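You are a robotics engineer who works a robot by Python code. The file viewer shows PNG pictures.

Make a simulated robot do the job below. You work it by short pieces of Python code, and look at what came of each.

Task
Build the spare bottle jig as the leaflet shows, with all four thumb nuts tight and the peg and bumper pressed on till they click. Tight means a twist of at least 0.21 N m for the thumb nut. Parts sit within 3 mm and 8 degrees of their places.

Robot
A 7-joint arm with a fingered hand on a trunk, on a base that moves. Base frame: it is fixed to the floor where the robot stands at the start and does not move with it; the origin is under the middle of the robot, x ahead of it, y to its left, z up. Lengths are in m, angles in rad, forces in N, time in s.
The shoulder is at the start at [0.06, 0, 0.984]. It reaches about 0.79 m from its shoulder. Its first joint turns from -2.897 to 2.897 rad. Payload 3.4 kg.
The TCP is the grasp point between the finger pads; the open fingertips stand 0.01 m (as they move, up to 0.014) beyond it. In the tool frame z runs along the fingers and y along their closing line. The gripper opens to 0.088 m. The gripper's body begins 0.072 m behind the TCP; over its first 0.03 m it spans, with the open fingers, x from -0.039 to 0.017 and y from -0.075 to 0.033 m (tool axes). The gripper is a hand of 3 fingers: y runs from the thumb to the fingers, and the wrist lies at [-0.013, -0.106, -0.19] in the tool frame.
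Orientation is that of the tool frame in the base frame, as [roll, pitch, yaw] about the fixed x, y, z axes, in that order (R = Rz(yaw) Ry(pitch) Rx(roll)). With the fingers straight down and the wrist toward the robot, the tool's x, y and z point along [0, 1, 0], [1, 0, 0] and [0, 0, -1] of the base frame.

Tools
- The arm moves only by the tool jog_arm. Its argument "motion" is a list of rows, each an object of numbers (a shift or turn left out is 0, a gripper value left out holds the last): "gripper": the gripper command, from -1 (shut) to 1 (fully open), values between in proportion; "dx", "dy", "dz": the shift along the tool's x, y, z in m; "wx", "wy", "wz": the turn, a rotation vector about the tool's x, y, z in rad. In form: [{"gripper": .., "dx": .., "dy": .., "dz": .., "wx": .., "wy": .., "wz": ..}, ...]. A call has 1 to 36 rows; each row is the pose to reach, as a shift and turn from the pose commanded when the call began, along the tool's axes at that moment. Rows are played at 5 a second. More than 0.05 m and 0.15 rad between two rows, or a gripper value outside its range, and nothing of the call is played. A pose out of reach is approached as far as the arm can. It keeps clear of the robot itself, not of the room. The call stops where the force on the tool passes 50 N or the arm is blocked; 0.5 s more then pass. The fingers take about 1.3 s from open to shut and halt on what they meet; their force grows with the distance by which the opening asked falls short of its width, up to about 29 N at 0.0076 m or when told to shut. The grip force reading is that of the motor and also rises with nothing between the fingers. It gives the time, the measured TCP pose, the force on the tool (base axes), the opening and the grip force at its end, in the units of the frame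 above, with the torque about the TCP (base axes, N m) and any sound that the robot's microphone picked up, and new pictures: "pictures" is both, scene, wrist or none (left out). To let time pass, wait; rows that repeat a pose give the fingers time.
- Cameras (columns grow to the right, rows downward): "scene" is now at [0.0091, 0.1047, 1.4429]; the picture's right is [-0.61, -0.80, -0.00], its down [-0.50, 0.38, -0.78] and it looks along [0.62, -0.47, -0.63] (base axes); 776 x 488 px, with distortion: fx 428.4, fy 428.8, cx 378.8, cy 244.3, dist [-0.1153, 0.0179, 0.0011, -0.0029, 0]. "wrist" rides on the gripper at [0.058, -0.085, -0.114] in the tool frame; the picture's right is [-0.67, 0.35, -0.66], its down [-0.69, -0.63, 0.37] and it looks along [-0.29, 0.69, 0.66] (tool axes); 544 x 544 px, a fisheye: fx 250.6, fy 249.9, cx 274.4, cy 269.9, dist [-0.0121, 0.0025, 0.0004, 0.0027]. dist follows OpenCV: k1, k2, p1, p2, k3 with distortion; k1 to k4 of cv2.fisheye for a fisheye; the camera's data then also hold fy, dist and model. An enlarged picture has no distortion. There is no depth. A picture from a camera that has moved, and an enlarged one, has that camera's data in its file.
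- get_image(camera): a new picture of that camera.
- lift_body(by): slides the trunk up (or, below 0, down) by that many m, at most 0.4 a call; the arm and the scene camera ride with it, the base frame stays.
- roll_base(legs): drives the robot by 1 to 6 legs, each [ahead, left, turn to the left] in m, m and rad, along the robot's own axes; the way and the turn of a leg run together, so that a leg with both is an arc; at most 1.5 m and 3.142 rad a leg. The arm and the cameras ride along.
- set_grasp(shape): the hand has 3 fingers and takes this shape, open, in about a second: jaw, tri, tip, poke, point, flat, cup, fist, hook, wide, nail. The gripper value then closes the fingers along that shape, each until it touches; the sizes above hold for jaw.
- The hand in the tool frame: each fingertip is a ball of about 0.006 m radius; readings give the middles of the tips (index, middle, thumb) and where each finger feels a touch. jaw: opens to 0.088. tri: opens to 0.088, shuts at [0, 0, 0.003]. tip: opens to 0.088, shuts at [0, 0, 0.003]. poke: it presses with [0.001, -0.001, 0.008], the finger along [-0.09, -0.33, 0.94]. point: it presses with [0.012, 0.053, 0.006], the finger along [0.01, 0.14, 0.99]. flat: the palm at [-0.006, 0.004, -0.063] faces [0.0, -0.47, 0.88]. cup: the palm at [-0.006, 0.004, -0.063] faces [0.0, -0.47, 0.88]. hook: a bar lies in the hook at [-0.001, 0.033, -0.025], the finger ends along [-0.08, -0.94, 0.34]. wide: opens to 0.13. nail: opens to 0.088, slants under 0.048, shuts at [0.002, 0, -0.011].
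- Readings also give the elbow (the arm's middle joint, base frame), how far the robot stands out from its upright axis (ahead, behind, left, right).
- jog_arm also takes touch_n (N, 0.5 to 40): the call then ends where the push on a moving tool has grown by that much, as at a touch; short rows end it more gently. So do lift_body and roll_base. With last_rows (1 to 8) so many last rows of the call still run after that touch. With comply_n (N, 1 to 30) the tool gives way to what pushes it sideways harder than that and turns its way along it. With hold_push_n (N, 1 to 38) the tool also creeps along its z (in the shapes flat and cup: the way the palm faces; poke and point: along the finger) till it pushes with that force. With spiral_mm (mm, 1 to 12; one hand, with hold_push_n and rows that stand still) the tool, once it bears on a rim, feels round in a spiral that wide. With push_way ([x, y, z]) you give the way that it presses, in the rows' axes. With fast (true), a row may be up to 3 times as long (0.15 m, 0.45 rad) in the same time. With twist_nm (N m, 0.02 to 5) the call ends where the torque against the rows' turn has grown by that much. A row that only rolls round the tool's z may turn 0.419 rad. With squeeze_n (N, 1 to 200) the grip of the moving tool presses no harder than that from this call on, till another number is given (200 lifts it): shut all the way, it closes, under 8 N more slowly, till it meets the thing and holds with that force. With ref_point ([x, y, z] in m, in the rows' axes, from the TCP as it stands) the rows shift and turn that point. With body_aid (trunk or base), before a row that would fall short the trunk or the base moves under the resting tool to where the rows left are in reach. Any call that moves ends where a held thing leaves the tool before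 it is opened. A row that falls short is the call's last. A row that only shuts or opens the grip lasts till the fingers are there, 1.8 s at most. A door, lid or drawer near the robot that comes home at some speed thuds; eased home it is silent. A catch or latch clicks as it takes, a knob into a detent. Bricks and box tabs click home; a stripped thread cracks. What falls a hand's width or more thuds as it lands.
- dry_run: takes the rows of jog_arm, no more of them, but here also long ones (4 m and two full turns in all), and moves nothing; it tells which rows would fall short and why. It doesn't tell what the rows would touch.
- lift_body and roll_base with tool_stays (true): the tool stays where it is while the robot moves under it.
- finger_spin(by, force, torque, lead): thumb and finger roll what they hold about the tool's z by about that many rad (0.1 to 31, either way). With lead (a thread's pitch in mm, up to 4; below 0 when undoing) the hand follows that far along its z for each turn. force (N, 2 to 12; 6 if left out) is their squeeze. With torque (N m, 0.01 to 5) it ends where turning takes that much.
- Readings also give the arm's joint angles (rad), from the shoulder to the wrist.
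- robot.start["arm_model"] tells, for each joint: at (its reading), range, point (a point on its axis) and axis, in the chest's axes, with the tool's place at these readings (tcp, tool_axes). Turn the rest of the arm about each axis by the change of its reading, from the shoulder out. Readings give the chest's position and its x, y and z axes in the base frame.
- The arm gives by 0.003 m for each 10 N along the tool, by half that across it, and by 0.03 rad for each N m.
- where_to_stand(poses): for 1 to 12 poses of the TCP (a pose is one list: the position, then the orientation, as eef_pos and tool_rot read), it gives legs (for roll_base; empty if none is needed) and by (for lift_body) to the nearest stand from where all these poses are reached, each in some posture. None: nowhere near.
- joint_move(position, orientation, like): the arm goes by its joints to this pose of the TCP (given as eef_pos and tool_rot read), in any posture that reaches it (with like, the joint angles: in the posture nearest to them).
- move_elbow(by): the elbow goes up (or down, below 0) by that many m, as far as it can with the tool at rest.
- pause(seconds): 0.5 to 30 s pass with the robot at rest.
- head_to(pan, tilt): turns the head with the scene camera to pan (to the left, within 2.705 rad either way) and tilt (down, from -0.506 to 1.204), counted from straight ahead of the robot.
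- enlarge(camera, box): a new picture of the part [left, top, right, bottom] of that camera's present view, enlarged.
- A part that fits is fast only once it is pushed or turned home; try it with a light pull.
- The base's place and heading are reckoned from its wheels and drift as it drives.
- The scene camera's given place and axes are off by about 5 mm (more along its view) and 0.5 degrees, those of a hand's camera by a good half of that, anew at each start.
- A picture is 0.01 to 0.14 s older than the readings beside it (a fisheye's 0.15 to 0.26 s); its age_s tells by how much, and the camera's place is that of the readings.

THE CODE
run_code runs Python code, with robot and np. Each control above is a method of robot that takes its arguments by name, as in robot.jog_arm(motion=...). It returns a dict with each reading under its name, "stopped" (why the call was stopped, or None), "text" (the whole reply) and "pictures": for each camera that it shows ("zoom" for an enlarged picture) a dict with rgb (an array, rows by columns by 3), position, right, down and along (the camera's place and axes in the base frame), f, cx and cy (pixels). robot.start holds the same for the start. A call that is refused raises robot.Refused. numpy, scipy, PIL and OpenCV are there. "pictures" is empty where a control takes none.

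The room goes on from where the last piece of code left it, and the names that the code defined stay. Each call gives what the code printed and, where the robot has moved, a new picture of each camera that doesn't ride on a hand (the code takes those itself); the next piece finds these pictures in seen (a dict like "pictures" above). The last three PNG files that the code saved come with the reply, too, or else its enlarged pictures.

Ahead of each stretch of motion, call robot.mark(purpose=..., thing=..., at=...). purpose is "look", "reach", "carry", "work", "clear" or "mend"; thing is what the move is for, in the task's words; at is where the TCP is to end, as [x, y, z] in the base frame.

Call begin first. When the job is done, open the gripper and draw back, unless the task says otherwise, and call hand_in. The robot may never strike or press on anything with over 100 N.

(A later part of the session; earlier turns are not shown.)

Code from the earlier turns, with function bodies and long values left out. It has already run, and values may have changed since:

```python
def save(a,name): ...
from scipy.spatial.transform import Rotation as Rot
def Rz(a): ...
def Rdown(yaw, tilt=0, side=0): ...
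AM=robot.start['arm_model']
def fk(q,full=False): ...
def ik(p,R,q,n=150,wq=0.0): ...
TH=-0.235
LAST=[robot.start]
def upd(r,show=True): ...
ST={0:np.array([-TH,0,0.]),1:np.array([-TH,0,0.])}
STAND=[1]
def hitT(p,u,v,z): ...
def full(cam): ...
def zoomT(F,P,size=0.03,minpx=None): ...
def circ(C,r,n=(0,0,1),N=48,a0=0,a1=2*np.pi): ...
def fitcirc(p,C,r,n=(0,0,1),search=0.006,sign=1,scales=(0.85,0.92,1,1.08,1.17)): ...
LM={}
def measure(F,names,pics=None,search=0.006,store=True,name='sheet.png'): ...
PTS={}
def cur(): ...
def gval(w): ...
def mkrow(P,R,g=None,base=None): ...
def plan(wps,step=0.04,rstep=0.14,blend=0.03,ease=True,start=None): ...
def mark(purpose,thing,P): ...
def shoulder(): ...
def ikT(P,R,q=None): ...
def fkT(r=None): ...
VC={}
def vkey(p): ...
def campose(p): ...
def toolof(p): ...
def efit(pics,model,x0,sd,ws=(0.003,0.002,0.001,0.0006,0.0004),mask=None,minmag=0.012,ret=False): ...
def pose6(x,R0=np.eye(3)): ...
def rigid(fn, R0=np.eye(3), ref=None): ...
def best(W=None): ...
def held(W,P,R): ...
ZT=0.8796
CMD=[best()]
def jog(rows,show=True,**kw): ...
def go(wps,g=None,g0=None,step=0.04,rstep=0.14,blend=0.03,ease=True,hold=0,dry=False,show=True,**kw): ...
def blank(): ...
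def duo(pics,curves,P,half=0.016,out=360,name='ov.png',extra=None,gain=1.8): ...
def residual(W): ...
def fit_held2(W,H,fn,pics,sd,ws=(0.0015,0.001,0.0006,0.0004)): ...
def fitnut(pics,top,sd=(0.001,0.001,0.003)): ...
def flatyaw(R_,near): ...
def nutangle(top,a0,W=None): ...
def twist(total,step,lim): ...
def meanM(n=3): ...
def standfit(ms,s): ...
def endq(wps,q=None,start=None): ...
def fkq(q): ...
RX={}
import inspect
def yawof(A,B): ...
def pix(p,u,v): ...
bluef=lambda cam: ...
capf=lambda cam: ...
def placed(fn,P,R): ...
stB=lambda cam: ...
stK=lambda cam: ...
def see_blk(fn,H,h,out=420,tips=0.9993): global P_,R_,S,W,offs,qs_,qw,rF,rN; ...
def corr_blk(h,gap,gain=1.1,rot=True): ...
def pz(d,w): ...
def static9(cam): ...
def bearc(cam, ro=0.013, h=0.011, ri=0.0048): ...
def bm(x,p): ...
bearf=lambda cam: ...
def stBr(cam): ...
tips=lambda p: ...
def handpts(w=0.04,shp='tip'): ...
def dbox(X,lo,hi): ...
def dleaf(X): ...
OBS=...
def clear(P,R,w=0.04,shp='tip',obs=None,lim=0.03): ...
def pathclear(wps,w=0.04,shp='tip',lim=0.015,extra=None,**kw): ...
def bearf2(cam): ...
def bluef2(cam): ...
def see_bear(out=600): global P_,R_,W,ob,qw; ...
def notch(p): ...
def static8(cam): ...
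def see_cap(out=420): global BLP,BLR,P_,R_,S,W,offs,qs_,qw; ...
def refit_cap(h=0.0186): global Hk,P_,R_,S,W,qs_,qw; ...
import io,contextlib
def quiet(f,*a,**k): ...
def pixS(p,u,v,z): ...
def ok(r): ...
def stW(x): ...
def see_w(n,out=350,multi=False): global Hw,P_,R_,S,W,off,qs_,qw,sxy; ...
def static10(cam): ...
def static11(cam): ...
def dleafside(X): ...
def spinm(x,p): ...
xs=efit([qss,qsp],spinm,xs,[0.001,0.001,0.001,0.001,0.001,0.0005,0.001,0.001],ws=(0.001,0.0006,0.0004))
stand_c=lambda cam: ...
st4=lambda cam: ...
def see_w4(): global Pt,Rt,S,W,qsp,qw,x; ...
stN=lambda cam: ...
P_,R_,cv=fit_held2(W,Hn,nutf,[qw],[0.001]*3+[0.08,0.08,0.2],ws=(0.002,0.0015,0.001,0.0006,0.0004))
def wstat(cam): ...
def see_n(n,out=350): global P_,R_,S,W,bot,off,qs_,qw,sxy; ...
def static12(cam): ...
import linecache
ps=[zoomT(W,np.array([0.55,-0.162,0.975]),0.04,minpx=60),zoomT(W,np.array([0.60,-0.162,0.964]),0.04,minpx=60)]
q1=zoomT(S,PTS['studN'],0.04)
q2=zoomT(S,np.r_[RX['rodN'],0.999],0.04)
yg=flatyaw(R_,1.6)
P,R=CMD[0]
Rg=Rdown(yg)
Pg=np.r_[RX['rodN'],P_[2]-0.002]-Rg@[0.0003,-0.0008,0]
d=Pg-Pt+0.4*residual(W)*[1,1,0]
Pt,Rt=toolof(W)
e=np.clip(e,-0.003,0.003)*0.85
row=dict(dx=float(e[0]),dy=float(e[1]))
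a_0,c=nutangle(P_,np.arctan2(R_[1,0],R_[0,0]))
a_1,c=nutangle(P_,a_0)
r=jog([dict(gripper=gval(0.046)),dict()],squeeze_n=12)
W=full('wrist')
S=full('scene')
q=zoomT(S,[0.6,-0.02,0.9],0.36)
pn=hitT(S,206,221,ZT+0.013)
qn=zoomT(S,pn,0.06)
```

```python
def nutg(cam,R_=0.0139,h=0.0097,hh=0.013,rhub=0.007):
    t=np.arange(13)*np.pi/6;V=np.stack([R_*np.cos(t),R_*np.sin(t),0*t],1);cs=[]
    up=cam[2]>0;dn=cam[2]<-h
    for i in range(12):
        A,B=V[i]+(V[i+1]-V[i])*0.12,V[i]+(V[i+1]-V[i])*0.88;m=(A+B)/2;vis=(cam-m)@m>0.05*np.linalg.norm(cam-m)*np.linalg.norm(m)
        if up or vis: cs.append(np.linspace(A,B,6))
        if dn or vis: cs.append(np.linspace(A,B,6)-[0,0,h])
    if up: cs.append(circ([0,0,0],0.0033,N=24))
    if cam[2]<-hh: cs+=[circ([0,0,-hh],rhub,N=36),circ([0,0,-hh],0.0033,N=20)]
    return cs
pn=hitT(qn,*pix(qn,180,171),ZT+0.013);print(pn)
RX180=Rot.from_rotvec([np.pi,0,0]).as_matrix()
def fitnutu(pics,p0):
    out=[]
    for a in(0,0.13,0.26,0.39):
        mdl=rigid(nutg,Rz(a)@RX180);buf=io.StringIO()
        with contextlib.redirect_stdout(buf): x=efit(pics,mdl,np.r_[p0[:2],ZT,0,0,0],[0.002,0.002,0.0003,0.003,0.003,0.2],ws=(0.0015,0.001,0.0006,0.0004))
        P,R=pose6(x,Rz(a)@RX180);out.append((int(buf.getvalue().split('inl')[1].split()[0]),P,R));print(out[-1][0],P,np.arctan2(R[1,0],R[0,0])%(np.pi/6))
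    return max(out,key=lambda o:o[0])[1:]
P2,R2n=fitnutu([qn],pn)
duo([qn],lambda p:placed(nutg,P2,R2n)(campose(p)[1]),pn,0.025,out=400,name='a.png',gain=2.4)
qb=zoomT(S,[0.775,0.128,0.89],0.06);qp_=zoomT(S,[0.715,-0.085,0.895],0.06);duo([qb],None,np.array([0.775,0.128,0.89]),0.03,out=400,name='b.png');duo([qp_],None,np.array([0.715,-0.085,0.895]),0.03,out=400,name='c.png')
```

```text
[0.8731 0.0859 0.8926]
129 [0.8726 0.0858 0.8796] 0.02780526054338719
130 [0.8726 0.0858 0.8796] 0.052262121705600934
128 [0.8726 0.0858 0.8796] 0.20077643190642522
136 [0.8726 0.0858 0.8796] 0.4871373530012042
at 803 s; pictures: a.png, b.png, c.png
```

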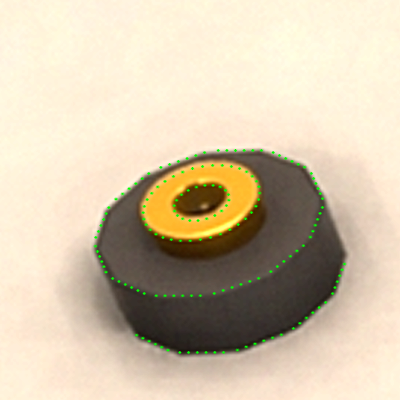

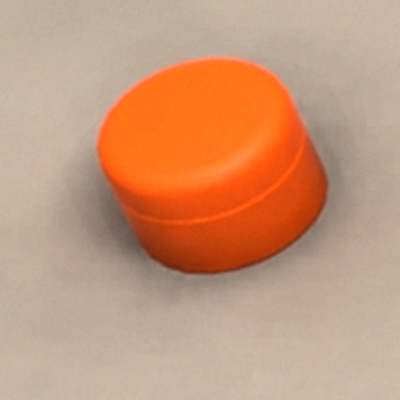

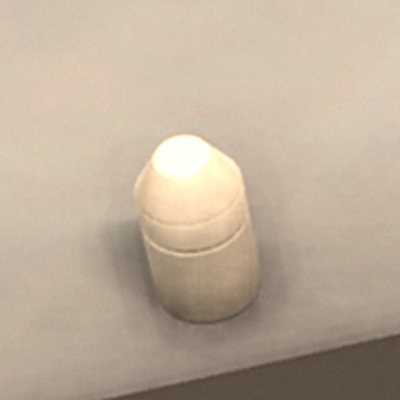

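```python
def simpath(wps,q,start,o):
    poses=plan([(p+o,r) for p,r in wps],0.02,0.06,0.015,False,start=(start[0]+o,start[1]));Q=[];we=0
    for P,R in poses: q,e=ikT(P,R,q);Q.append(q);we=max(we,e)
    Q=np.array(Q);return Q,we
q0=np.array(LAST[0]['joint angles'])
for sh in([0.236,-0.2],[0.236,-0.1],[0.236,-0.05]):
  o=np.r_[shoulder()[:2]-sh,0]
  for h,hs,Ps in((0.24,0.24,[0.80,-0.02]),(-0.28,0.24,[0.80,-0.02]),(0.24,-0.1,[0.80,-0.02])):
    Pk=P2+[0,0,0.01];R1=Rdown(h,0,0.93);R2=Rdown(hs,0,-0.92);Ps=np.r_[Ps,ZT+0.014]
    Q0,e0=simpath([(CMD[0][0]+[0,0,0.05]-o,CMD[0][1]),(Pk+[-0.06,-0.03,0.08],R1),(Pk,R1)],q0,(CMD[0][0]-o,CMD[0][1]),o)
    Q1,e1=simpath([(Pk+[0,0,0.025],R1),(Ps+[0,0,0.025],R2),(Ps,R2)],Q0[-1],(Pk,R1),o)
    print(sh,h,hs,round(e0,4),Q0[-1].round(2),'|',round(e1,4),Q1[-1].round(2),'min q6',np.abs(Q1[:,5]).min().round(2),'maxstep',np.abs(np.diff(Q1,axis=0)).max().round(2))
blank()
```

```text
[0.236, -0.2] 0.24 0.24 0.0077 [ 0.16  2.06  1.75  0.68  0.72  0.25 -0.55] | 0.006 [-0.82  1.91  0.59  1.53 -0.3   0.1  -0.01] min q6 0.06 maxstep 0.18
[0.236, -0.2] -0.28 0.24 0.0002 [ 0.12  1.62  1.91  1.52  1.81 -0.41 -1.55] | 0.0002 [-0.07  1.59  2.08  1.53  1.18 -1.71 -2.54] min q6 0.45 maxstep 0.1
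[0.236, -0.2] 0.24 -0.1 0.0077 [ 0.16  2.06  1.75  0.68  0.72  0.25 -0.55] | 0.006 [-0.34  2.06  1.17  0.64 -0.89  0.82  0.27] min q6 0.18 maxstep 0.34
[0.236, -0.1] 0.24 0.24 0.0002 [ 0.33  2.05  1.72  0.71  0.77  0.42 -0.65] | 0.0002 [-0.83  1.85  0.55  1.87 -0.15 -0.2  -0.22] min q6 0.0 maxstep 0.12
[0.236, -0.1] -0.28 0.24 0.0002 [ 0.31  1.53  1.89  1.69  1.58 -0.24 -1.41] | 0.0002 [-0.84  1.88  0.52  1.87 -0.05 -0.19 -0.29] min q6 0.16 maxstep 0.1
[0.236, -0.1] 0.24 -0.1 0.0002 [ 0.33  2.05  1.72  0.71  0.77  0.42 -0.65] | 0.0002 [-0.64  1.94  0.59  1.45 -0.31  0.31  0.1 ] min q6 0.12 maxstep 0.12
[0.236, -0.05] 0.24 0.24 0.0013 [ 0.42  2.06  1.72  0.68  0.76  0.5  -0.68] | 0.0002 [-0.77  1.81  0.56  1.98 -0.07 -0.33 -0.37] min q6 0.01 maxstep 0.17
[0.236, -0.05] -0.28 0.24 0.0002 [ 0.39  1.52  1.86  1.71  1.46 -0.16 -1.33] | 0.0002 [-0.78  1.83  0.54  1.98  0.04 -0.32 -0.45] min q6 0.16 maxstep 0.07
[0.236, -0.05] 0.24 -0.1 0.0013 [ 0.42  2.06  1.72  0.68  0.76  0.5  -0.68] | 0.0002 [-0.64  1.91  0.57  1.61 -0.29  0.16  0.04] min q6 0.07 maxstep 0.19
at 803 s; pictures: n.png
```

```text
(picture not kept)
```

```python
def armclear(q,o):
    pts=fkq(q)[2]-o;E,Wr=pts[3],pts[5];X=np.array([E+(Wr-E)*t for t in np.linspace(0,1,10)]);rad=np.linspace(0.06,0.045,10)
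    return min((dbox(X,[0.54,-0.165,0.87],[0.665,-0.135,1.0])-rad).min(),(dleaf(X)-rad).min(),(X[:,2]-0.936-rad).min()),E[2]
for sh in([0.236,-0.2],[0.236,-0.05],[0.236,0.05]):
  o=np.r_[shoulder()[:2]-sh,0]
  for h,s1,hs,s2,Ps in((0.24,-0.75,0.24,0.8,[0.82,0.04]),(0.76,-0.75,0.24,0.8,[0.80,0.03]),(0.24,-0.75,-0.1,0.8,[0.84,0.05]),(-0.28,0.75,0.0,-0.8,[0.80,-0.02]),(0.24,0.75,0.24,-0.8,[0.82,-0.02])):
    Pk=P2+[0,0,0.01];R1=Rdown(h,0,s1);R2=Rdown(hs,0,s2);Ps=np.r_[Ps,ZT+0.014]
    qa,e0=ikT(Pk+o,R1,np.array([0.0,1.1,0,1.0,-0.9*np.sign(-s1),0.8,0.8*np.sign(-s1)]))
    Q1,e1=simpath([(Pk+[0,0,0.025],R1),(Ps+[0,0,0.025],R2),(Ps,R2)],qa,(Pk,R1),o)
    ac=[armclear(q,o) for q in Q1[::3]]
    print(sh,h,s1,hs,round(max(e0,e1),4),qa.round(2),'|',Q1[-1].round(2),'min q4,q6',Q1[:,3].min().round(2),np.abs(Q1[:,5]).min().round(2),'clr',np.min(ac,0).round(3))
blank()
```

```text
[0.236, -0.2] 0.24 -0.75 0.24 0.0462 [-0.33  2.06  1.12  0.51 -0.66  0.49  0.11] | [ 0.63  1.74  2.57  1.5  -0.14 -0.12 -0.55] min q4,q6 0.51 0.0 clr [0.014 1.039]
[0.236, -0.2] 0.76 -0.75 0.24 0.0001 [-0.28  1.8   1.56  1.04 -1.06 -0.06 -0.17] | [ 0.7   1.67  2.57  1.67 -0.03 -0.18 -0.65] min q4,q6 1.05 0.03 clr [0.024 1.112]
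[0.236, -0.2] 0.24 -0.75 -0.1 0.063 [-0.33  2.06  1.12  0.51 -0.66  0.49  0.11] | [ 0.55  1.63  2.48  1.68 -0.61 -0.51  0.24] min q4,q6 0.3 0.24 clr [-0.01   1.036]
[0.236, -0.2] -0.28 0.75 0.0 0.0001 [-0.52  1.92  0.62  1.44  1.61  0.02 -0.32] | [-0.68  2.06  0.37  1.21  0.07  0.45  0.02] min q4,q6 1.21 0.04 clr [0.057 1.063]
[0.236, -0.2] 0.24 0.75 0.24 0.0051 [ 0.05  2.06  1.17  0.64  1.07  0.29 -0.46] | [-0.77  2.05  0.35  1.43  0.25  0.16 -0.29] min q4,q6 0.64 0.16 clr [-0.012  1.046]
[0.236, -0.05] 0.24 -0.75 0.24 0.0001 [-0.3   1.77  1.19  1.18 -0.82  0.12  0.1 ] | [ 0.84  1.68  2.4   1.5   0.15  0.15 -0.87] min q4,q6 1.19 0.0 clr [0.015 1.122]
[0.236, -0.05] 0.76 -0.75 0.24 0.0002 [-0.55  1.74  0.72  1.67 -1.94 -0.9   1.23] | [ 0.09  1.64  1.04  1.64 -1.75 -1.85  1.93] min q4,q6 1.64 0.93 clr [0.026 1.137]
[0.236, -0.05] 0.24 -0.75 -0.1 0.0001 [-0.3   1.77  1.19  1.18 -0.82  0.12  0.1 ] | [ 0.93  1.62  2.56  1.76  0.04 -0.33 -0.63] min q4,q6 1.19 0.01 clr [0.023 1.122]
[0.236, -0.05] -0.28 0.75 0.0 0.0001 [-0.3   1.76  0.75  1.68  1.72  0.21 -0.79] | [-0.74  2.06  0.29  1.78  0.44  0.08 -0.46] min q4,q6 1.69 0.08 clr [0.057 1.065]
[0.236, -0.05] 0.24 0.75 0.24 0.0002 [ 0.15  1.98  0.87  0.95  1.49  0.58 -0.8 ] | [-0.74  2.06  0.29  1.88  0.89 -0.07 -1.02] min q4,q6 0.97 0.0 clr [0.047 1.065]
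[0.236, 0.05] 0.24 -0.75 0.24 0.0002 [-0.18  1.59  1.25  1.51 -1.04 -0.13  0.17] | [ 0.99  1.82  2.5   1.28 -0.08  0.37 -0.83] min q4,q6 1.28 0.01 clr [0.01  1.115]
[0.236, 0.05] 0.76 -0.75 0.24 0.0 [-0.51  1.95  0.4   1.81 -1.41 -1.24  0.91] | [ 0.34  1.74  1.03  1.43 -1.8  -1.99  1.95] min q4,q6 1.43 1.26 clr [0.026 1.097]
[0.236, 0.05] 0.24 -0.75 -0.1 0.0002 [-0.18  1.59  1.25  1.51 -1.04 -0.13  0.17] | [ 1.09  1.68  2.57  1.65 -0.03 -0.12 -0.68] min q4,q6 1.52 0.1 clr [0.026 1.152]
[0.236, 0.05] -0.28 0.75 0.0 0.0001 [-0.06  1.73  0.82  1.66  1.66  0.34 -0.91] | [-0.61  2.06  0.28  1.92  0.78 -0.05 -0.88] min q4,q6 1.67 0.0 clr [0.057 1.065]
[0.236, 0.05] 0.24 0.75 0.24 0.0779 [ 0.48  2.06  1.15  0.64  1.17  0.63 -0.76] | [ 0.4   1.99 -0.51  0.03  1.07  0.44 -0.2 ] min q4,q6 0.03 0.44 clr [0.037 1.033]
at 803 s; pictures: n.png
```

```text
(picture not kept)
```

```python
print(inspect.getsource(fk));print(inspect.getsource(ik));print(fkT()[0],cur()[0])
print(robot.start['arm_model'].keys() if hasattr(robot.start['arm_model'],'keys') else type(robot.start['arm_model']))
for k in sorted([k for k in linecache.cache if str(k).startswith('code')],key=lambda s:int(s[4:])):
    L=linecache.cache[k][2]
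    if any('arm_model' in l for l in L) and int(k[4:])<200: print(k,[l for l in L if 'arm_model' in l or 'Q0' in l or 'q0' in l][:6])
blank()
```

```text
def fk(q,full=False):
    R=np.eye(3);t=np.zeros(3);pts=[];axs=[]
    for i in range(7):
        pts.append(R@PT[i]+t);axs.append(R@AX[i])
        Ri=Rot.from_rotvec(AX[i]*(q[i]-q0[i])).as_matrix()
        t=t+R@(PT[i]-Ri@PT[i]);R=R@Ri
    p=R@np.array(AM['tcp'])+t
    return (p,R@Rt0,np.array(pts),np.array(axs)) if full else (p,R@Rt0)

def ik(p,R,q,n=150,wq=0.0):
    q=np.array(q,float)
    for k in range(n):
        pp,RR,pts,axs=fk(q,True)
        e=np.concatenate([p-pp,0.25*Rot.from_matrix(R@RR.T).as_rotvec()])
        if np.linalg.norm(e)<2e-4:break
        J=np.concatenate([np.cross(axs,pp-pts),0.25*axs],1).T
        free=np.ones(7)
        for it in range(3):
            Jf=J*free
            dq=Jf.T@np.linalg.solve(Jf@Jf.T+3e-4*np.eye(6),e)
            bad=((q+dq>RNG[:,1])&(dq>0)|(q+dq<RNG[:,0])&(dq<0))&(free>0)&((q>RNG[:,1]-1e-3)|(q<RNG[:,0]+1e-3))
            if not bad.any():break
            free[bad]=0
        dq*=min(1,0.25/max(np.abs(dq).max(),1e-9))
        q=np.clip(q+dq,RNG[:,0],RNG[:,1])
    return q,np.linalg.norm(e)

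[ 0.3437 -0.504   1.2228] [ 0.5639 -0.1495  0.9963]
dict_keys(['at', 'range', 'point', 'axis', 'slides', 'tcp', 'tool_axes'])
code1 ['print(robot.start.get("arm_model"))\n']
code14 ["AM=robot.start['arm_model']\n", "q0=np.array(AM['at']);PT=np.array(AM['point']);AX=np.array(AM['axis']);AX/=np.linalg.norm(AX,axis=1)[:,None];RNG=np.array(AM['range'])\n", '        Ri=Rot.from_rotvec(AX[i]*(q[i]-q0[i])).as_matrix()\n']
at 803 s; pictures: n.png
```

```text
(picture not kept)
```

```python
q0=np.array(AM['at']);print(fkT()[0],cur()[0])
qn0=np.array(LAST[0]['joint angles'])
for sh in([0.236,-0.2],[0.236,-0.05]):
  o=np.r_[shoulder()[:2]-sh,0]
  for h,s1,hs,s2,Ps in((0.24,-0.75,0.24,0.8,[0.82,0.04]),(0.76,-0.75,0.24,0.8,[0.80,0.03]),(0.24,-0.75,-0.1,0.8,[0.84,0.05]),(-0.28,0.75,0.0,-0.8,[0.80,-0.02]),(-0.28,0.75,-0.28,-0.8,[0.80,-0.03]),(0.24,0.75,0.24,-0.8,[0.82,-0.02])):
    Pk=P2+[0,0,0.01];Ra=Rdown(h,0,s1);Rb_=Rdown(hs,0,s2);Ps=np.r_[Ps,ZT+0.014]
    Qa,e0=simpath([(CMD[0][0]+[0,0,0.05]-o,CMD[0][1]),(Pk+[-0.06,-0.03,0.08],Ra),(Pk,Ra)],qn0,(CMD[0][0]-o,CMD[0][1]),o)
    for nm,qa in(('asis',Qa[-1]),('up',ikT(Pk+o,Ra,np.array([-0.3,1.1,0,1.0,-0.9*np.sign(-s1),0.8,0.8*np.sign(-s1)]))[0])):
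      Q1,e1=simpath([(Pk+[0,0,0.025],Ra),(Ps+[0,0,0.025],Rb_),(Ps,Rb_)],qa,(Pk,Ra),o)
      ac=[armclear(q,o) for q in Q1[::3]]
      print(sh,h,s1,hs,nm,round(max(e0,e1),4),qa.round(2),'|',Q1[-1].round(2),'q4,q6',Q1[:,3].min().round(2),np.abs(Q1[:,5]).min().round(2),'clr',np.min(ac,0).round(3))
blank()
```

```text
[ 0.5647 -0.1504  0.9968] [ 0.5639 -0.1495  0.9963]
[0.236, -0.2] 0.24 -0.75 0.24 asis 0.0465 [-0.59  1.4   0.15  0.39 -1.14  1.04  0.52] | [ 0.43  1.42  1.21  1.11 -0.55  0.49  0.17] q4,q6 0.24 0.49 clr [0.005 1.074]
[0.236, -0.2] 0.24 -0.75 0.24 up 0.0465 [-0.61  1.53  0.08  0.14 -1.01  1.09  0.4 ] | [ 0.42  1.41  1.19  1.11 -0.51  0.48  0.15] q4,q6 0.14 0.48 clr [0.006 1.039]
[0.236, -0.2] 0.76 -0.75 0.24 asis 0.0001 [-0.55  1.25  0.01  0.64 -0.91  0.56  0.15] | [ 0.45  1.23  1.    1.27 -0.06  0.38 -0.12] q4,q6 0.65 0.38 clr [0.02  1.113]
[0.236, -0.2] 0.76 -0.75 0.24 up 0.0001 [-0.5   1.26  0.16  0.64 -1.08  0.6   0.2 ] | [ 0.48  1.28  1.07  1.27 -0.24  0.39 -0.  ] q4,q6 0.65 0.39 clr [0.018 1.112]
[0.236, -0.2] 0.24 -0.75 -0.1 asis 0.0611 [-0.59  1.4   0.15  0.39 -1.14  1.04  0.52] | [-0.19  1.61  1.17  0.03 -0.55  0.81  0.27] q4,q6 0.03 0.81 clr [-0.009  1.04 ]
[0.236, -0.2] 0.24 -0.75 -0.1 up 0.0611 [-0.61  1.53  0.08  0.14 -1.01  1.09  0.4 ] | [-0.19  1.61  1.15  0.03 -0.53  0.81  0.27] q4,q6 0.03 0.81 clr [-0.009  1.039]
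[0.236, -0.2] -0.28 0.75 0.0 asis 0.0002 [-0.34  1.07  0.01  1.04  0.73  0.12  0.2 ] | [-0.95  1.35 -0.98  0.81 -0.03  1.    0.45] q4,q6 0.81 0.15 clr [0.057 1.101]
[0.236, -0.2] -0.28 0.75 0.0 up 0.0002 [-0.45  1.08 -0.2   1.04  1.21  0.19 -0.12] | [-1.    1.44 -1.21  0.81  0.24  1.01  0.35] q4,q6 0.81 0.23 clr [0.057 1.084]
[0.236, -0.2] -0.28 0.75 -0.28 asis 0.0149 [-0.34  1.07  0.01  1.04  0.73  0.12  0.2 ] | [-0.63  1.57 -1.05  0.12  0.08  1.51  0.58] q4,q6 0.12 0.15 clr [0.049 1.045]
[0.236, -0.2] -0.28 0.75 -0.28 up 0.0148 [-0.45  1.08 -0.2   1.04  1.21  0.19 -0.12] | [-0.63  1.59 -1.29  0.12  0.32  1.51  0.57] q4,q6 0.12 0.23 clr [0.05  1.049]
[0.236, -0.2] 0.24 0.75 0.24 asis 0.0052 [-0.15  1.52  0.53  0.24  0.29  0.78 -0.11] | [-0.83  1.11 -0.54  1.04 -0.63  0.73  0.57] q4,q6 0.24 0.65 clr [-0.012  1.046]
[0.236, -0.2] 0.24 0.75 0.24 up 0.0052 [-0.23  1.5  -0.11  0.24  0.99  0.82 -0.19] | [-1.04  1.32 -1.08  1.04  0.13  0.67  0.2 ] q4,q6 0.24 0.67 clr [-0.012  1.046]
[0.236, -0.05] 0.24 -0.75 0.24 asis 0.0001 [-0.37  1.18  0.12  0.78 -1.19  0.86  0.57] | [ 0.7   1.38  1.15  1.11 -0.24  0.69 -0.22] q4,q6 0.79 0.57 clr [0.005 1.099]
[0.236, -0.05] 0.24 -0.75 0.24 up 0.0001 [-0.42  1.17 -0.02  0.78 -1.05  0.82  0.54] | [ 0.67  1.33  1.07  1.11 -0.09  0.68 -0.3 ] q4,q6 0.79 0.55 clr [0.007 1.109]
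[0.236, -0.05] 0.76 -0.75 0.24 asis 0.0002 [-0.54  0.94 -0.38  1.28 -0.63  0.08  0.05] | [ 0.72  1.22  0.95  1.25  0.15  0.64 -0.45] q4,q6 1.25 0.12 clr [0.02  1.144]
[0.236, -0.05] 0.76 -0.75 0.24 up 0.0002 [-0.37  0.91 -0.1   1.28 -1.32  0.18  0.56] | [ 0.79  1.34  1.15  1.25 -0.22  0.64 -0.24] q4,q6 1.25 0.22 clr [0.014 1.118]
[0.236, -0.05] 0.24 -0.75 -0.1 asis 0.0001 [-0.37  1.18  0.12  0.78 -1.19  0.86  0.57] | [ 0.71  1.23  1.05  1.37 -0.43  0.25  0.28] q4,q6 0.79 0.25 clr [0.015 1.131]
[0.236, -0.05] 0.24 -0.75 -0.1 up 0.0001 [-0.42  1.17 -0.02  0.78 -1.05  0.82  0.54] | [ 0.69  1.2   1.01  1.37 -0.27  0.24  0.17] q4,q6 0.79 0.24 clr [0.017 1.132]
[0.236, -0.05] -0.28 0.75 0.0 asis 0.0002 [ 0.27  1.01  0.51  1.29  0.68  0.1  -0.27] | [-0.93  1.13 -0.97  1.38 -0.17  0.53  0.39] q4,q6 1.3 0.13 clr [0.057 1.158]
[0.236, -0.05] -0.28 0.75 0.0 up 0.0002 [ 0.03  0.94  0.13  1.29  1.43  0.26 -0.76] | [-1.01  1.26 -1.16  1.38  0.23  0.54  0.14] q4,q6 1.3 0.28 clr [0.057 1.13 ]
[0.236, -0.05] -0.28 0.75 -0.28 asis 0.0002 [ 0.27  1.01  0.51  1.29  0.68  0.1  -0.27] | [-0.78  1.23 -0.92  1.07 -0.16  0.9   0.52] q4,q6 1.07 0.13 clr [0.056 1.13 ]
[0.236, -0.05] -0.28 0.75 -0.28 up 0.0002 [ 0.03  0.94  0.13  1.29  1.43  0.26 -0.76] | [-0.86  1.36 -1.16  1.07  0.17  0.9   0.37] q4,q6 1.07 0.28 clr [0.056 1.105]
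[0.236, -0.05] 0.24 0.75 0.24 asis 0.0002 [ 0.22  1.38  0.63  0.56  0.33  0.85 -0.37] | [-0.8   0.97 -0.77  1.48 -0.65  0.3   0.56] q4,q6 0.57 0.3 clr [0.029 1.085]
[0.236, -0.05] 0.24 0.75 0.24 up 0.0002 [ 0.04  1.33 -0.03  0.56  1.06  0.95 -0.53] | [-0.96  1.16 -1.07  1.48  0.28  0.27 -0.15] q4,q6 0.57 0.27 clr [0.04  1.094]
at 803 s; pictures: n.png
```

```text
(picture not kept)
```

```python
P,R=CMD[0];Ra=Rdown(0.24)
mark('reach','last thumb nut',P2+[0,0,0.01])
wps=[(P+[0,0,0.04],R),(np.array([0.64,-0.10,1.035]),Rdown(0.9)),(np.array([0.745,-0.06,0.98]),Ra)]
print(endq(wps),pathclear(wps,0.046))
ok(go(wps,blend=0.02))
r=upd(robot.roll_base(legs=[[0.064,0.12,0]]));print(r['text'][-330:])
STAND[0]=4;ST[4]=ST[3].copy()
S=full('scene');ms=measure(S,['studN','studF','rodF','rodN'],search=0.005)
print({n:(round(o_['res'],2),round(o_['r']*1000,1),round(o_['score'],2)) for n,o_ in ms.items()})
```

```text
(array([ 0.008 ,  0.6507,  0.3269,  1.2924, -0.3062,  0.5893,  0.1549]), np.float64(6.454436022126954e-05), np.float64(0.9751688412938553), 14) {}
t806 P [ 0.7389 -0.0584  0.9789] yaw 0.242 lean [-0.007 -0.002] err [-6.   1.8 -1.4] F [-0.2 -0.1 -0.3] M [0.03 0.01 0.02] w 0.0473 gf 0.0 q [0.0, 0.63, 0.32, 1.32, -0.3, 0.58, 0.16]
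    roll: [1.222, -1.047]
stopped: None | time_s=807.2 eef_pos=[0.7948, -0.1288, 0.9777] tool_rot=[-3.137, 0.001, 1.578] force=[0.4, 0.3, -0.3] torque=[0.01, 0.05, 0.02] grip_width=0.0473 gripper_force=0.0
elbow: [0.3886, -0.167, 1.2438]
trunk travel left (down, up): [-0.528, 0.062]
robot x, y, heading: [0.1546, -0.1212, -0.233]
stands out: [0.673, 0.274, 0.274, 0.279]
chest position: [0.1514, -0.1216, 1.0544]
chest axes: [[0.9737, -0.2278, -0.0001], [0.2278, 0.9737, -0.0009], [0.0003, 0.0009, 1.0]]
head pan, tilt: [-0.302, 0.798]
{'studN': (np.float64(0.04), np.float64(2.1), np.float64(0.58)), 'studF': (np.float64(0.23), np.float64(2.0), np.float64(0.5)), 'rodF': (np.float64(0.87), np.float64(1.7), np.float64(0.06)), 'rodN': (np.float64(0.5), np.float64(1.8), np.float64(0.23))}
at 807 s; pictures: scene, sheet.png
```

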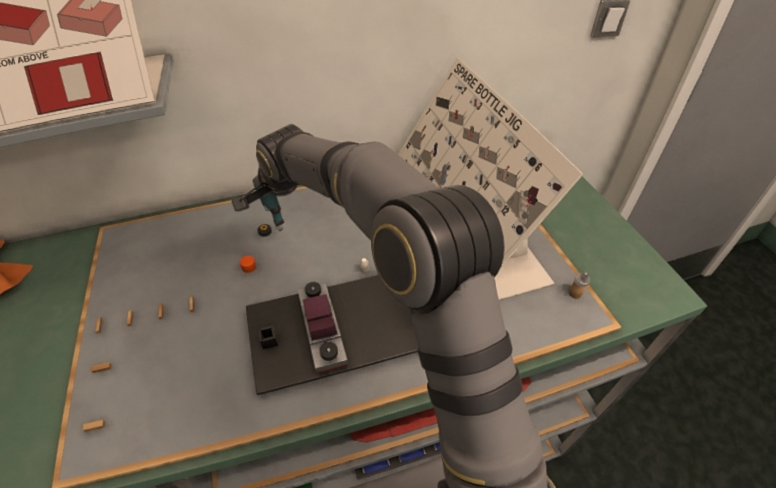

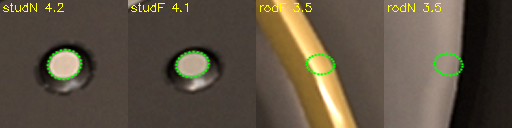

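```python
PTS['nut2u']=np.r_[P2[:2],ZT+0.0139];LM['nut2u']=dict(P=PTS['nut2u'],r=0.007,sign=-1)
PTS['stub']=np.array([0.5409,-0.4389,0.9399]);LM['stub']=dict(P=PTS['stub'],r=0.003,sign=0)
ms=measure(S,['studN','studF','nut2u'],search=0.005)
standfit(ms,4)
q=zoomT(S,[0.5409,-0.4389,0.915],0.08);x=efit([q],spinm,xs,[0.003,0.003]+[1e-5]*6,ws=(0.003,0.002,0.001,0.0006));print(x[:2]-xs[:2])
CMD[0]=best();print(CMD[0][0],shoulder())
```

```text
[ 0.2362 -0.0004  0.0012  0.0001 -0.0004  0.0003  0.     -0.0001 -0.    ] [ 0.13  0.1  -0.06  0.13 -0.06 -0.39]
  efit n 162 inl 138 sd [0.06 0.08 0.01 0.01 0.01 0.01 0.01 0.01]
[0.0004 0.0001]
[0.8029 0.0612 0.9778] [ 0.2361 -0.0813  1.0547]
at 807 s; pictures: sheet.png
```

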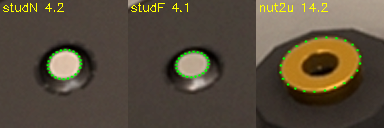

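```python
nutg0=nutg
nutg=lambda cam:nutg0(cam,0.0139,0.0098,0.0139,0.007)
Pg=np.r_[P2[:2],ZT+0.0098]-Ra@[0.0003,-0.0007,0]
print(endq([(Pg+[0,0,0.04],Ra),(Pg,Ra)]))
ok(go([(Pg+[-0.008,-0.003,0.045],Ra),(Pg+[0,0,0.018],Ra)],g=gval(0.04),blend=0.015,hold=4))
W=full('wrist');VC[vkey(W)]=np.zeros(6);qw=zoomT(W,P2+[0,0,0.007],0.05)
Pw_,Rw_=fitnutu([qw],P2);Pt,Rt=toolof(W);print(Rt.T@(Pw_-Pt),Rt[:,2],residual(W))
duo([qw],lambda p:placed(nutg,Pw_,Rw_)(campose(p)[1]),P2+[0,0,0.007],0.025,out=400,gain=2.4)
```

```text
(array([-0.1147,  1.1071,  0.2782,  0.7952, -0.3507,  0.6221,  0.1442]), np.float64(0.00014715468512793586), 9, 5)
t809 P [0.8718 0.085  0.9066] yaw 0.243 lean [-0.004 -0.002] err [-1.2 -1.5 -0.5] F [-0.2 -0.1  0.2] M [0.02 0.04 0.01] w 0.0399 gf 0.2 q [-0.11, 1.08, 0.28, 0.78, -0.34, 0.67, 0.12]
    mean force: [0.19, -0.03, -0.02] | roll: [0.698, -0.349]
147 [0.8717 0.0861 0.8795] 0.049809321370000374
150 [0.8717 0.0861 0.8795] 0.055171755557141135
146 [0.8716 0.0861 0.8796] 0.07248813978278758
149 [0.8716 0.0861 0.8796] 0.0346659002829629
[0.0004 0.0012 0.0289] [-0.0054 -0.0006 -1.    ] [-0.0024 -0.0001  0.0011]
at 809 s; pictures: scene, ov.png
```

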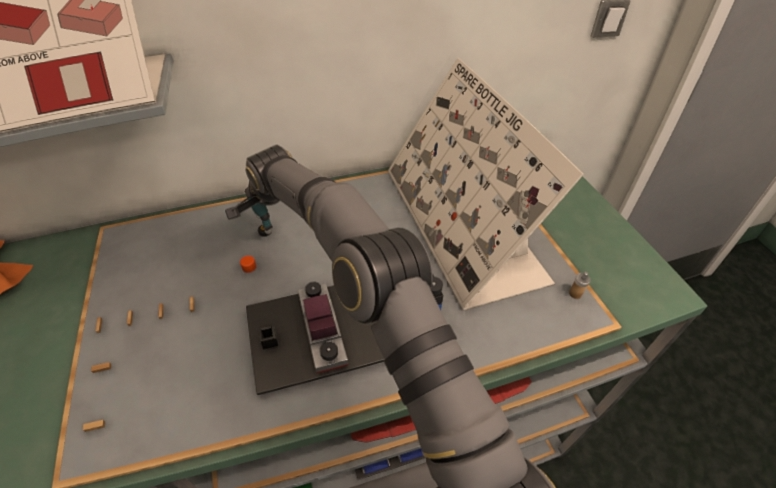

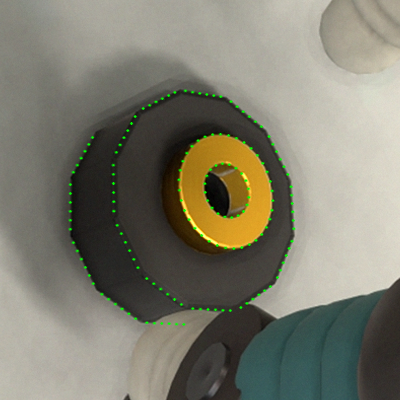

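```python
Ra=Rdown(0.315,0.005);P,R=CMD[0]
Pd=Pw_-Ra@[0.0004,-0.0008,0.0094];d=Pd-Pt+0.45*residual(W)*[1,1,0]
r=go([(P+d*[1,1,0.45],Ra),(P+d,Ra)],step=0.004,blend=0.003,ease=False,hold=2,touch_n=3)
W=full('wrist');VC[vkey(W)]=np.zeros(6);qw=zoomT(W,P2+[0,0,0.007],0.05)
Hn=held(W,Pw_,Rw_);P_,R_,cv=fit_held2(W,Hn,nutg,[qw],[0.002,0.002,0.001,0.01,0.01,0.05],ws=(0.002,0.001,0.0006,0.0004));print(LAST[0]['fingertips'],residual(W))
Pt,Rt=toolof(W)
duo([qw],cv,P2+[0,0,0.007],0.025,out=300,gain=2.4,extra=tips)
```

```text
t810 P [0.8739 0.0848 0.889 ] yaw 0.313 lean [0.002 0.004] err [ 0.3 -1.7  1.3] F [-0.5 -0.3 -0.4] M [-0.01  0.01  0.03] w 0.0399 gf 0.2 q [-0.08, 1.12, 0.33, 0.78, -0.32, 0.63, 0.02]
    mean force: [0.22, -0.13, 0.04] | roll: [0.698, -0.349]
  efit n 157 inl 150 sd [ 0.35  0.13  0.39  7.31  6.57 24.86]
part [0.8725 0.0859 0.8789] axis [-0.0003 -0.0004 -1.    ] in tool [ 0.0002 -0.0007  0.0103]
[[0.0004, 0.0262, 0.0021], [-0.0075, -0.0032, -0.0404], [0.0001, -0.0266, 0.0021]] [-0.0008  0.0005  0.001 ]
at 811 s; pictures: scene, ov.png
```

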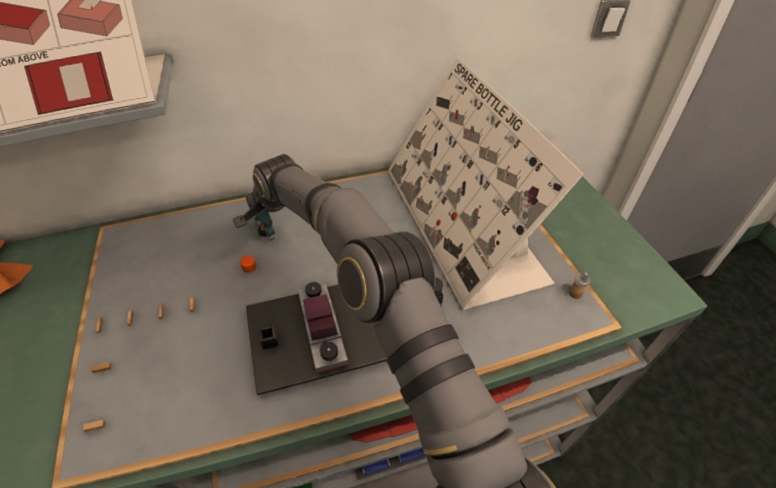

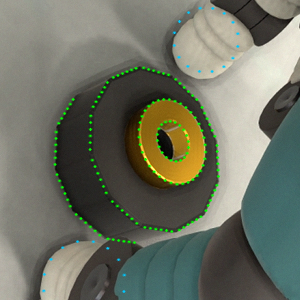

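```python
row=dict(dz=0.0012)
r=jog([row,row,dict(row,gripper=-1.0),row,row],squeeze_n=7);print(r['fingertips'])
def see_u(H,sd=(0.001,0.001,0.001,0.05,0.05,0.05),out=300):
    global W,qw,P_,R_,Pt,Rt
    W=full('wrist');VC[vkey(W)]=np.zeros(6);Pt,Rt=toolof(W);c=Pt+Rt@[0,0,0.003];qw=zoomT(W,c,0.055)
    P_,R_,cv=fit_held2(W,H,nutg,[qw],list(sd),ws=(0.002,0.0015,0.001,0.0006,0.0004))
    ax=Pt+Rt@[0.0006,-0.001,0.0027];print('pinch in nut',(R_.T@(ax-P_)*1000).round(1),'theta',np.degrees(np.arccos(-R_[2,2])).round(1))
    duo([qw],cv,c,0.027,out=out,gain=2.4)
see_u(held(W,P_,R_))
```

```text
t812 P [0.8746 0.0869 0.8893] yaw 0.314 lean [0.007 0.006] err [1.1 0.8 2.6] F [3.1 0.9 3.7] M [ 0.09 -0.09 -0.02] w 0.02 gf 1.7 q [-0.08, 1.13, 0.33, 0.77, -0.32, 0.62, 0.02]
    mean force: [0.7, 0.01, 3.18] | touch: [[0.0021, 0.02, 0.0096], -, [0.0013, -0.0128, 0.0034]] | roll: [0.698, -0.349]
[[-0.0007, 0.019, 0.0047], [-0.0075, -0.0032, -0.0404], [-0.0002, -0.0181, 0.0029]]
  efit n 147 inl 143 sd [ 0.43  0.16  0.43 10.81  8.84 27.39]
part [0.8751 0.0865 0.879 ] axis [-0.0021 -0.003  -1.    ] in tool [-0.0004 -0.      0.0105]
pinch in nut [-1.3 -0.6 -7.8] theta 0.2
at 812 s; pictures: scene, ov.png
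```

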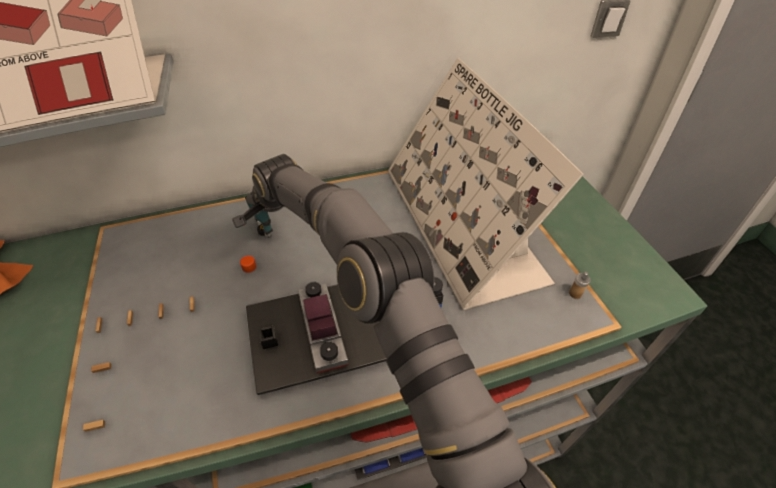

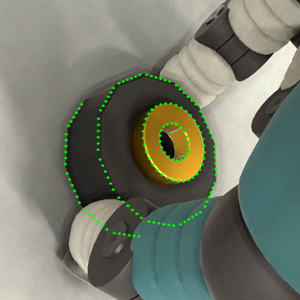

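```python
row=dict(dz=-0.0022,dy=0.0005)
r=jog([row,row,row,row,row],squeeze_n=7);print(r['fingertips'])
see_u(held(W,P_,R_))
```

```text
t813 P [0.8738 0.0866 0.8895] yaw 0.314 lean [0.002 0.002] err [-0.6  0.  -0.3] F [ 1.1 -0.3  0.1] M [-0.03 -0.01 -0.02] w 0.0193 gf 7.3 q [-0.08, 1.13, 0.33, 0.77, -0.32, 0.63, 0.02]
    mean force: [0.09, -0.28, 0.21] | touch: [[0.0004, 0.0118, 0.0041], -, [0.0007, -0.0139, 0.0033]] | roll: [0.698, -0.349]
[[0.0002, 0.0152, 0.0034], [-0.007, -0.0023, -0.0469], [-0.0002, -0.0181, 0.0029]]
  efit n 148 inl 137 sd [ 0.43  0.16  0.44 11.47  9.81 29.23]
part [0.8727 0.0867 0.8796] axis [ 0.0017  0.0112 -0.9999] in tool [-0.0001 -0.0005  0.0111]
pinch in nut [-0.7 -0.6 -8.4] theta 0.7
at 813 s; pictures: scene, ov.png
```

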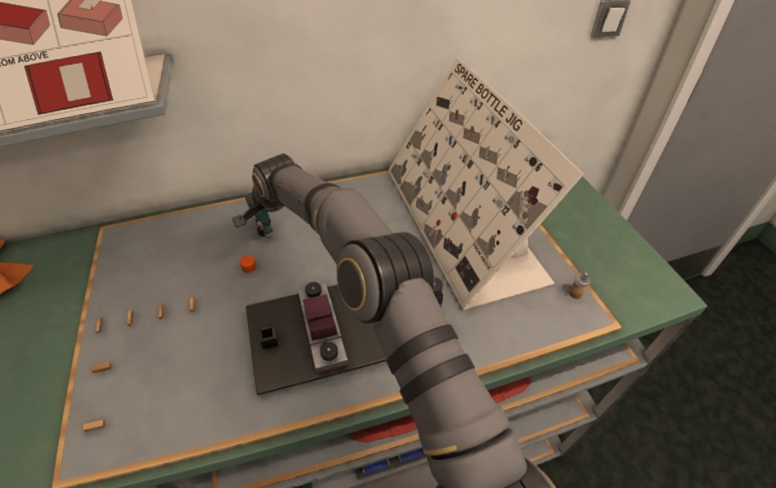

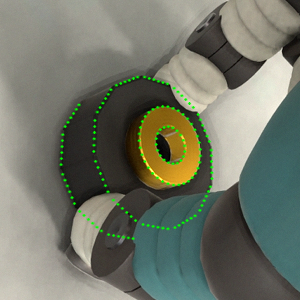

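```python
Hn=held(W,P_,R_);AXL=np.array([0.0005,-0.001,0.0035])
P,R=CMD[0];Rb_=Rdown(0.315,0.005,-0.96);Ax0=np.array([0.845,-0.02,ZT+0.0155+0.005]);Ps=Ax0-Rb_@AXL
wps=[(P+[0,0,0.02],R),(Ps+[0.004,0.02,0.02],Rdown(0.315,0.005,-0.85)),(Ps,Rb_)]
OBS['bump']=lambda X:dbox(X,[0.762,0.115,0.87],[0.788,0.141,0.9])
q_=endq(wps);print(q_,pathclear(wps,0.027,lim=0.04,blend=0.012),clear(Ps-[0,0,0.007],Rb_,0.027,lim=0.04),armclear(q_[0],np.zeros(3)))
mark('mend','last thumb nut',Ps)
ok(go(wps,step=0.025,rstep=0.11,blend=0.012,hold=3))
see_u(Hn,out=400);save(W['rgb'],'w.png')
```

```text
(array([-0.7134,  1.0018, -0.5648,  1.3202, -1.0871,  0.4918,  0.7811]), np.float64(7.189891831091607e-05), np.float64(1.057737694825447), 11) {'mat': (13, 'index', 17, 18), 'bump': (35, 'cam', 17, 18), 'plate': (28, 'cam', 17, 18), 'crad': (32, 'cam', 17, 18)} {'plate': (24, 'cam'), 'crad': (32, 'cam'), 'mat': (6, 'index'), 'bump': (33, 'cam')} (np.float64(0.04030875259811899), np.float64(1.170252239249255))
t816 P [ 0.8446 -0.0168  0.9022] yaw 0.314 lean [ 0.255 -0.779] err [-0.2 -0.1 -0.2] F [ 0.5  0.6 -1.4] M [ 0.   -0.01 -0.02] w 0.0193 gf 7.1 q [-0.72, 1.01, -0.58, 1.32, -1.07, 0.48, 0.77]
    mean force: [-0.19, -0.37, -0.32] | touch: [[0.0002, 0.0121, 0.0042], -, [0.0015, -0.0146, 0.003]] | roll: [1.222, -1.047]
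  efit n 151 inl 135 sd [ 0.46  0.33  0.12 12.73 22.66 19.07]
part [ 0.846  -0.0259  0.8939] axis [ 0.2464 -0.7786 -0.5771] in tool [ 0.0002 -0.0006  0.0112]
pinch in nut [-0.6 -0.3 -8.5] theta 54.8
at 816 s; pictures: scene, ov.png, w.png
```

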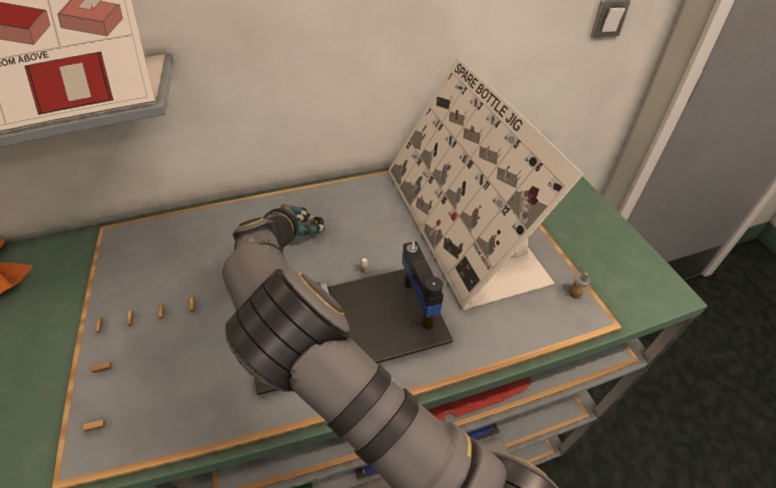

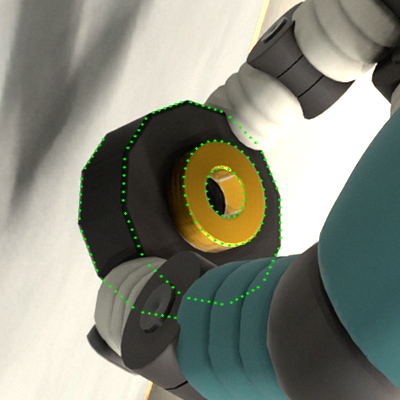

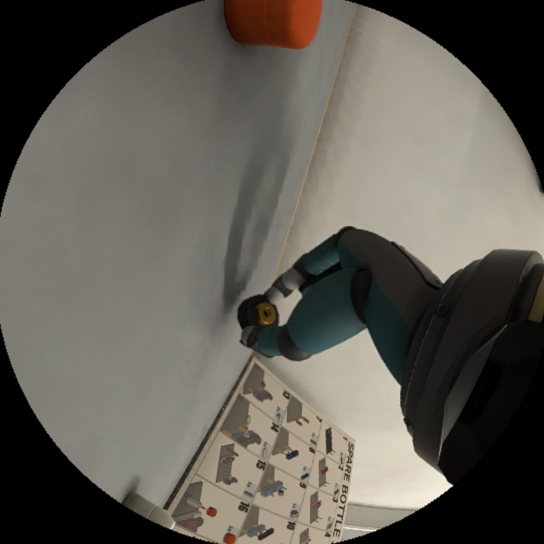

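```python
Hn=held(W,P_,R_);w0=0.0077
def zth(t):
    V=[(r_,w_) for r_ in(0.0134,-0.0134) for w_ in(-w0,0.0098-w0)]+[(0.007,0.0139-w0),(-0.007,0.0139-w0)]
    return max(r_*np.sin(t)-w_*np.cos(t) for r_,w_ in V)
def rollrows(t0,t1,s0,s1,n,extra=1.08):
    P,R=CMD[0];A0=P+R@AXL;xh=np.array([-np.sin(0.315),np.cos(0.315),0]);ts=np.linspace(t0,t1,n+1);h=0;rows=[]
    for i in range(1,n+1):
        h+=zth((ts[i]+ts[i-1])/2)*(ts[i]-ts[i-1])*extra
        Ri=R@Rot.from_rotvec([0,(s1-s0)*i/n,0]).as_matrix();A_=A0+xh*h+[0,0,zth(ts[i])-zth(t0)]
        rows.append(mkrow(A_-Ri@AXL,Ri,base=CMD[0]))
    return rows,[float(v) for v in R.T@[0,0,-1.]]
P,R=CMD[0]
r=go([(P-[0,0,0.009],R)],step=0.0015,ease=False,touch_n=2)
assert r['stopped']
rows,pw=rollrows(np.radians(55),np.radians(115),-0.96,-0.7,14)
r=jog([dict(),dict()]+rows+[rows[-1]],hold_push_n=2.5,push_way=pw)
Pt,Rt=best();Hg=None
Rn=Rot.from_rotvec(-Rt[:,1]*np.radians(60)).as_matrix()@R_
print('guess axis',Rn[:,2])
Rn2=Rot.from_rotvec(Rt[:,1]*np.radians(60)).as_matrix()@R_
Rn=Rn if Rn[2,2]>Rn2[2,2] else Rn2
pin=R_.T@(P_-(toolof(W)[0]+toolof(W)[1]@AXL));Hg=(AXL+Rt.T@Rn@pin,Rt.T@Rn)
see_u(Hg,sd=(0.001,0.001,0.001,0.2,0.2,0.05),out=400)
```

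```text
t818 STOP: stopped in row 6: the force on the tool changed by as much as was asked; the commanded pos P [ 0.8459 -0.017   0.8964] yaw 0.313 lean [ 0.255 -0.778] err [0. 0. 0.] F [0.3 0.1 1.3] M [-0.01 -0.01  0.01] w 0.0194 gf 7.6 q [-0.72, 1.03, -0.58, 1.31, -1.07, 0.48, 0.79]
    touch: [[-0.0007, 0.0118, 0.0041], -, [0.0006, -0.0135, 0.0022]] | roll: [1.222, -1.047]
t822 P [ 0.8392 -0.0014  0.8937] yaw 0.315 lean [ 0.203 -0.612] err [0. 0. 0.] F [ 0.3 -1.6  2.3] M [-0.01 -0.   -0.03] w 0.0197 gf 7.0 q [-0.56, 0.9, -0.39, 1.33, -0.91, 0.41, 0.62]
    touch: [[-0.0001, 0.0127, 0.0035], -, [0.0009, -0.0129, 0.0017]] | roll: [1.222, -1.047]
guess axis [ 0.2699 -0.8671  0.4186]
  efit n 135 inl 98 sd [ 0.57  0.4   0.29 13.42 36.66 18.52]
part [ 0.8407 -0.0112  0.8938] axis [ 0.1963 -0.904   0.3797] in tool [-0.0069 -0.0013  0.0059]
pinch in nut [-0.1  0.9 -8.1] theta 112.3
at 822 s; pictures: scene, ov.png
```

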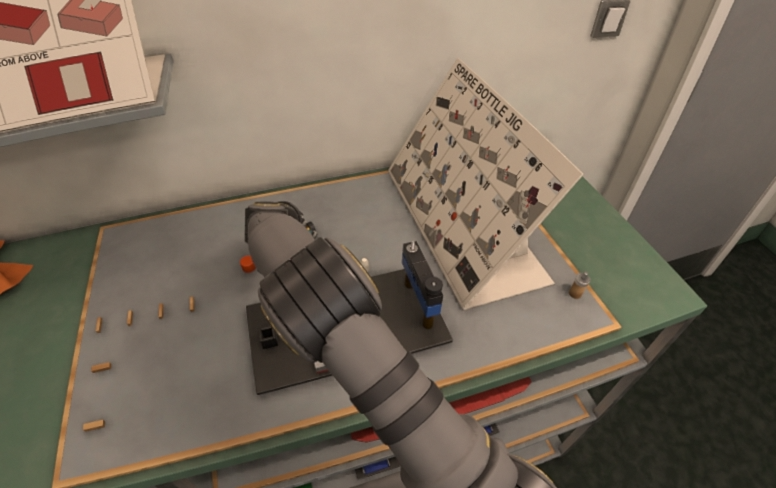

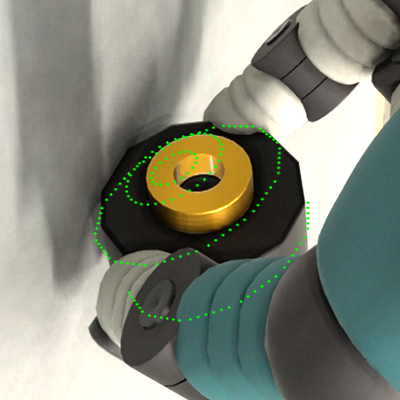

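```python
Rstart=Hn[1].copy();pin0=pin.copy()
def see_u2(ths,out=400):
    global W,qw,P_,R_,Pt,Rt,TH
    W=full('wrist');VC[vkey(W)]=np.zeros(6);Pt,Rt=toolof(W);c=Pt+Rt@AXL;qw=zoomT(W,c,0.055);res_=[]
    Rflat=Rdown(0.315,0.005)@Rstart;yh=np.array([np.cos(0.315),np.sin(0.315),0])
    for t in ths:
        Rn=Rot.from_rotvec(-yh*np.radians(t)).as_matrix()@Rflat;mdl=rigid(nutg,Rn);buf=io.StringIO()
        with contextlib.redirect_stdout(buf): x=efit([qw],mdl,np.r_[c+Rn@pin0,0,0,0],[0.001]*3+[0.1]*3,ws=(0.0015,0.001,0.0006,0.0004),minmag=0.006)
        n_,inl=int(buf.getvalue().split('n')[1].split()[0]),int(buf.getvalue().split('inl')[1].split()[0]);res_.append((inl,t,pose6(x,Rn)))
    print([(a,b) for a,b,_ in res_]);P_,R_=max(res_,key=lambda z:z[0])[2];TH=np.degrees(np.arccos(-R_[2,2]))
    print('pinch in nut',(R_.T@(c-P_)*1000).round(1),'theta',TH.round(1),'axle z',c[2]-ZT,R_[:,2])
    duo([qw],lambda p:placed(nutg,P_,R_)(campose(p)[1]),c,0.027,out=out,gain=2.4)
see_u2(range(60,130,8))
```

```text
[(118, 60), (117, 68), (136, 76), (145, 84), (150, 92), (125, 100), (125, 108), (118, 116), (118, 124)]
pinch in nut [-1.  -1.  -7.9] theta 89.6 axle z 0.011303232357937287 [ 0.2768 -0.9609 -0.0064]
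at 822 s; pictures: ov.png
```

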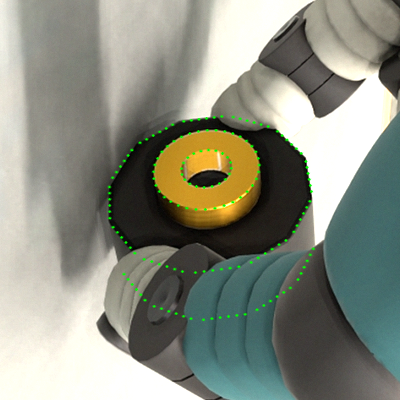

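```python
r=jog([dict(),dict(),dict()],squeeze_n=4)
rows,pw=rollrows(np.radians(90),np.radians(138),-0.7,-0.85,12,extra=1.05)
r=jog([dict()]+rows+[rows[-1]],hold_push_n=3,push_way=pw);print(r['fingertips'])
see_u2(range(88,170,8))
```

```text
t823 P [ 0.8392 -0.001   0.8935] yaw 0.318 lean [ 0.206 -0.61 ] err [-0.3  0.6 -0.4] F [ 0.5 -0.5  2.4] M [-0.05 -0.04 -0.01] w 0.0183 gf 4.3 q [-0.56, 0.9, -0.39, 1.33, -0.91, 0.41, 0.62]
    mean force: [-0.11, -1.23, 2.12] | touch: [[0.0004, 0.0119, 0.0037], -, [0.0001, -0.0134, 0.0034]] | roll: [1.222, -1.047]
t826 P [0.8368 0.0102 0.8909] yaw 0.312 lean [ 0.233 -0.715] err [0. 0. 0.] F [-1.1  0.2  2.5] M [-0.05 -0.    0.02] w 0.0161 gf 4.0 q [-0.7, 0.98, -0.5, 1.31, -1.0, 0.49, 0.74]
    touch: [[-0.0004, 0.0123, 0.0039], -, [-0.0005, -0.0126, 0.0029]] | roll: [1.222, -1.047]
[[0.0002, 0.0152, 0.0034], [-0.0066, -0.0023, -0.0465], [0.0013, -0.0176, 0.0033]]
[(133, 88), (130, 96), (121, 104), (125, 112), (126, 120), (112, 128), (125, 136), (114, 144), (126, 152), (124, 160), (48, 168)]
pinch in nut [-0.2 -0.1 -8.2] theta 88.9 axle z 0.006891475134117253 [ 0.2975 -0.9545 -0.0195]
at 826 s; pictures: scene, ov.png
```

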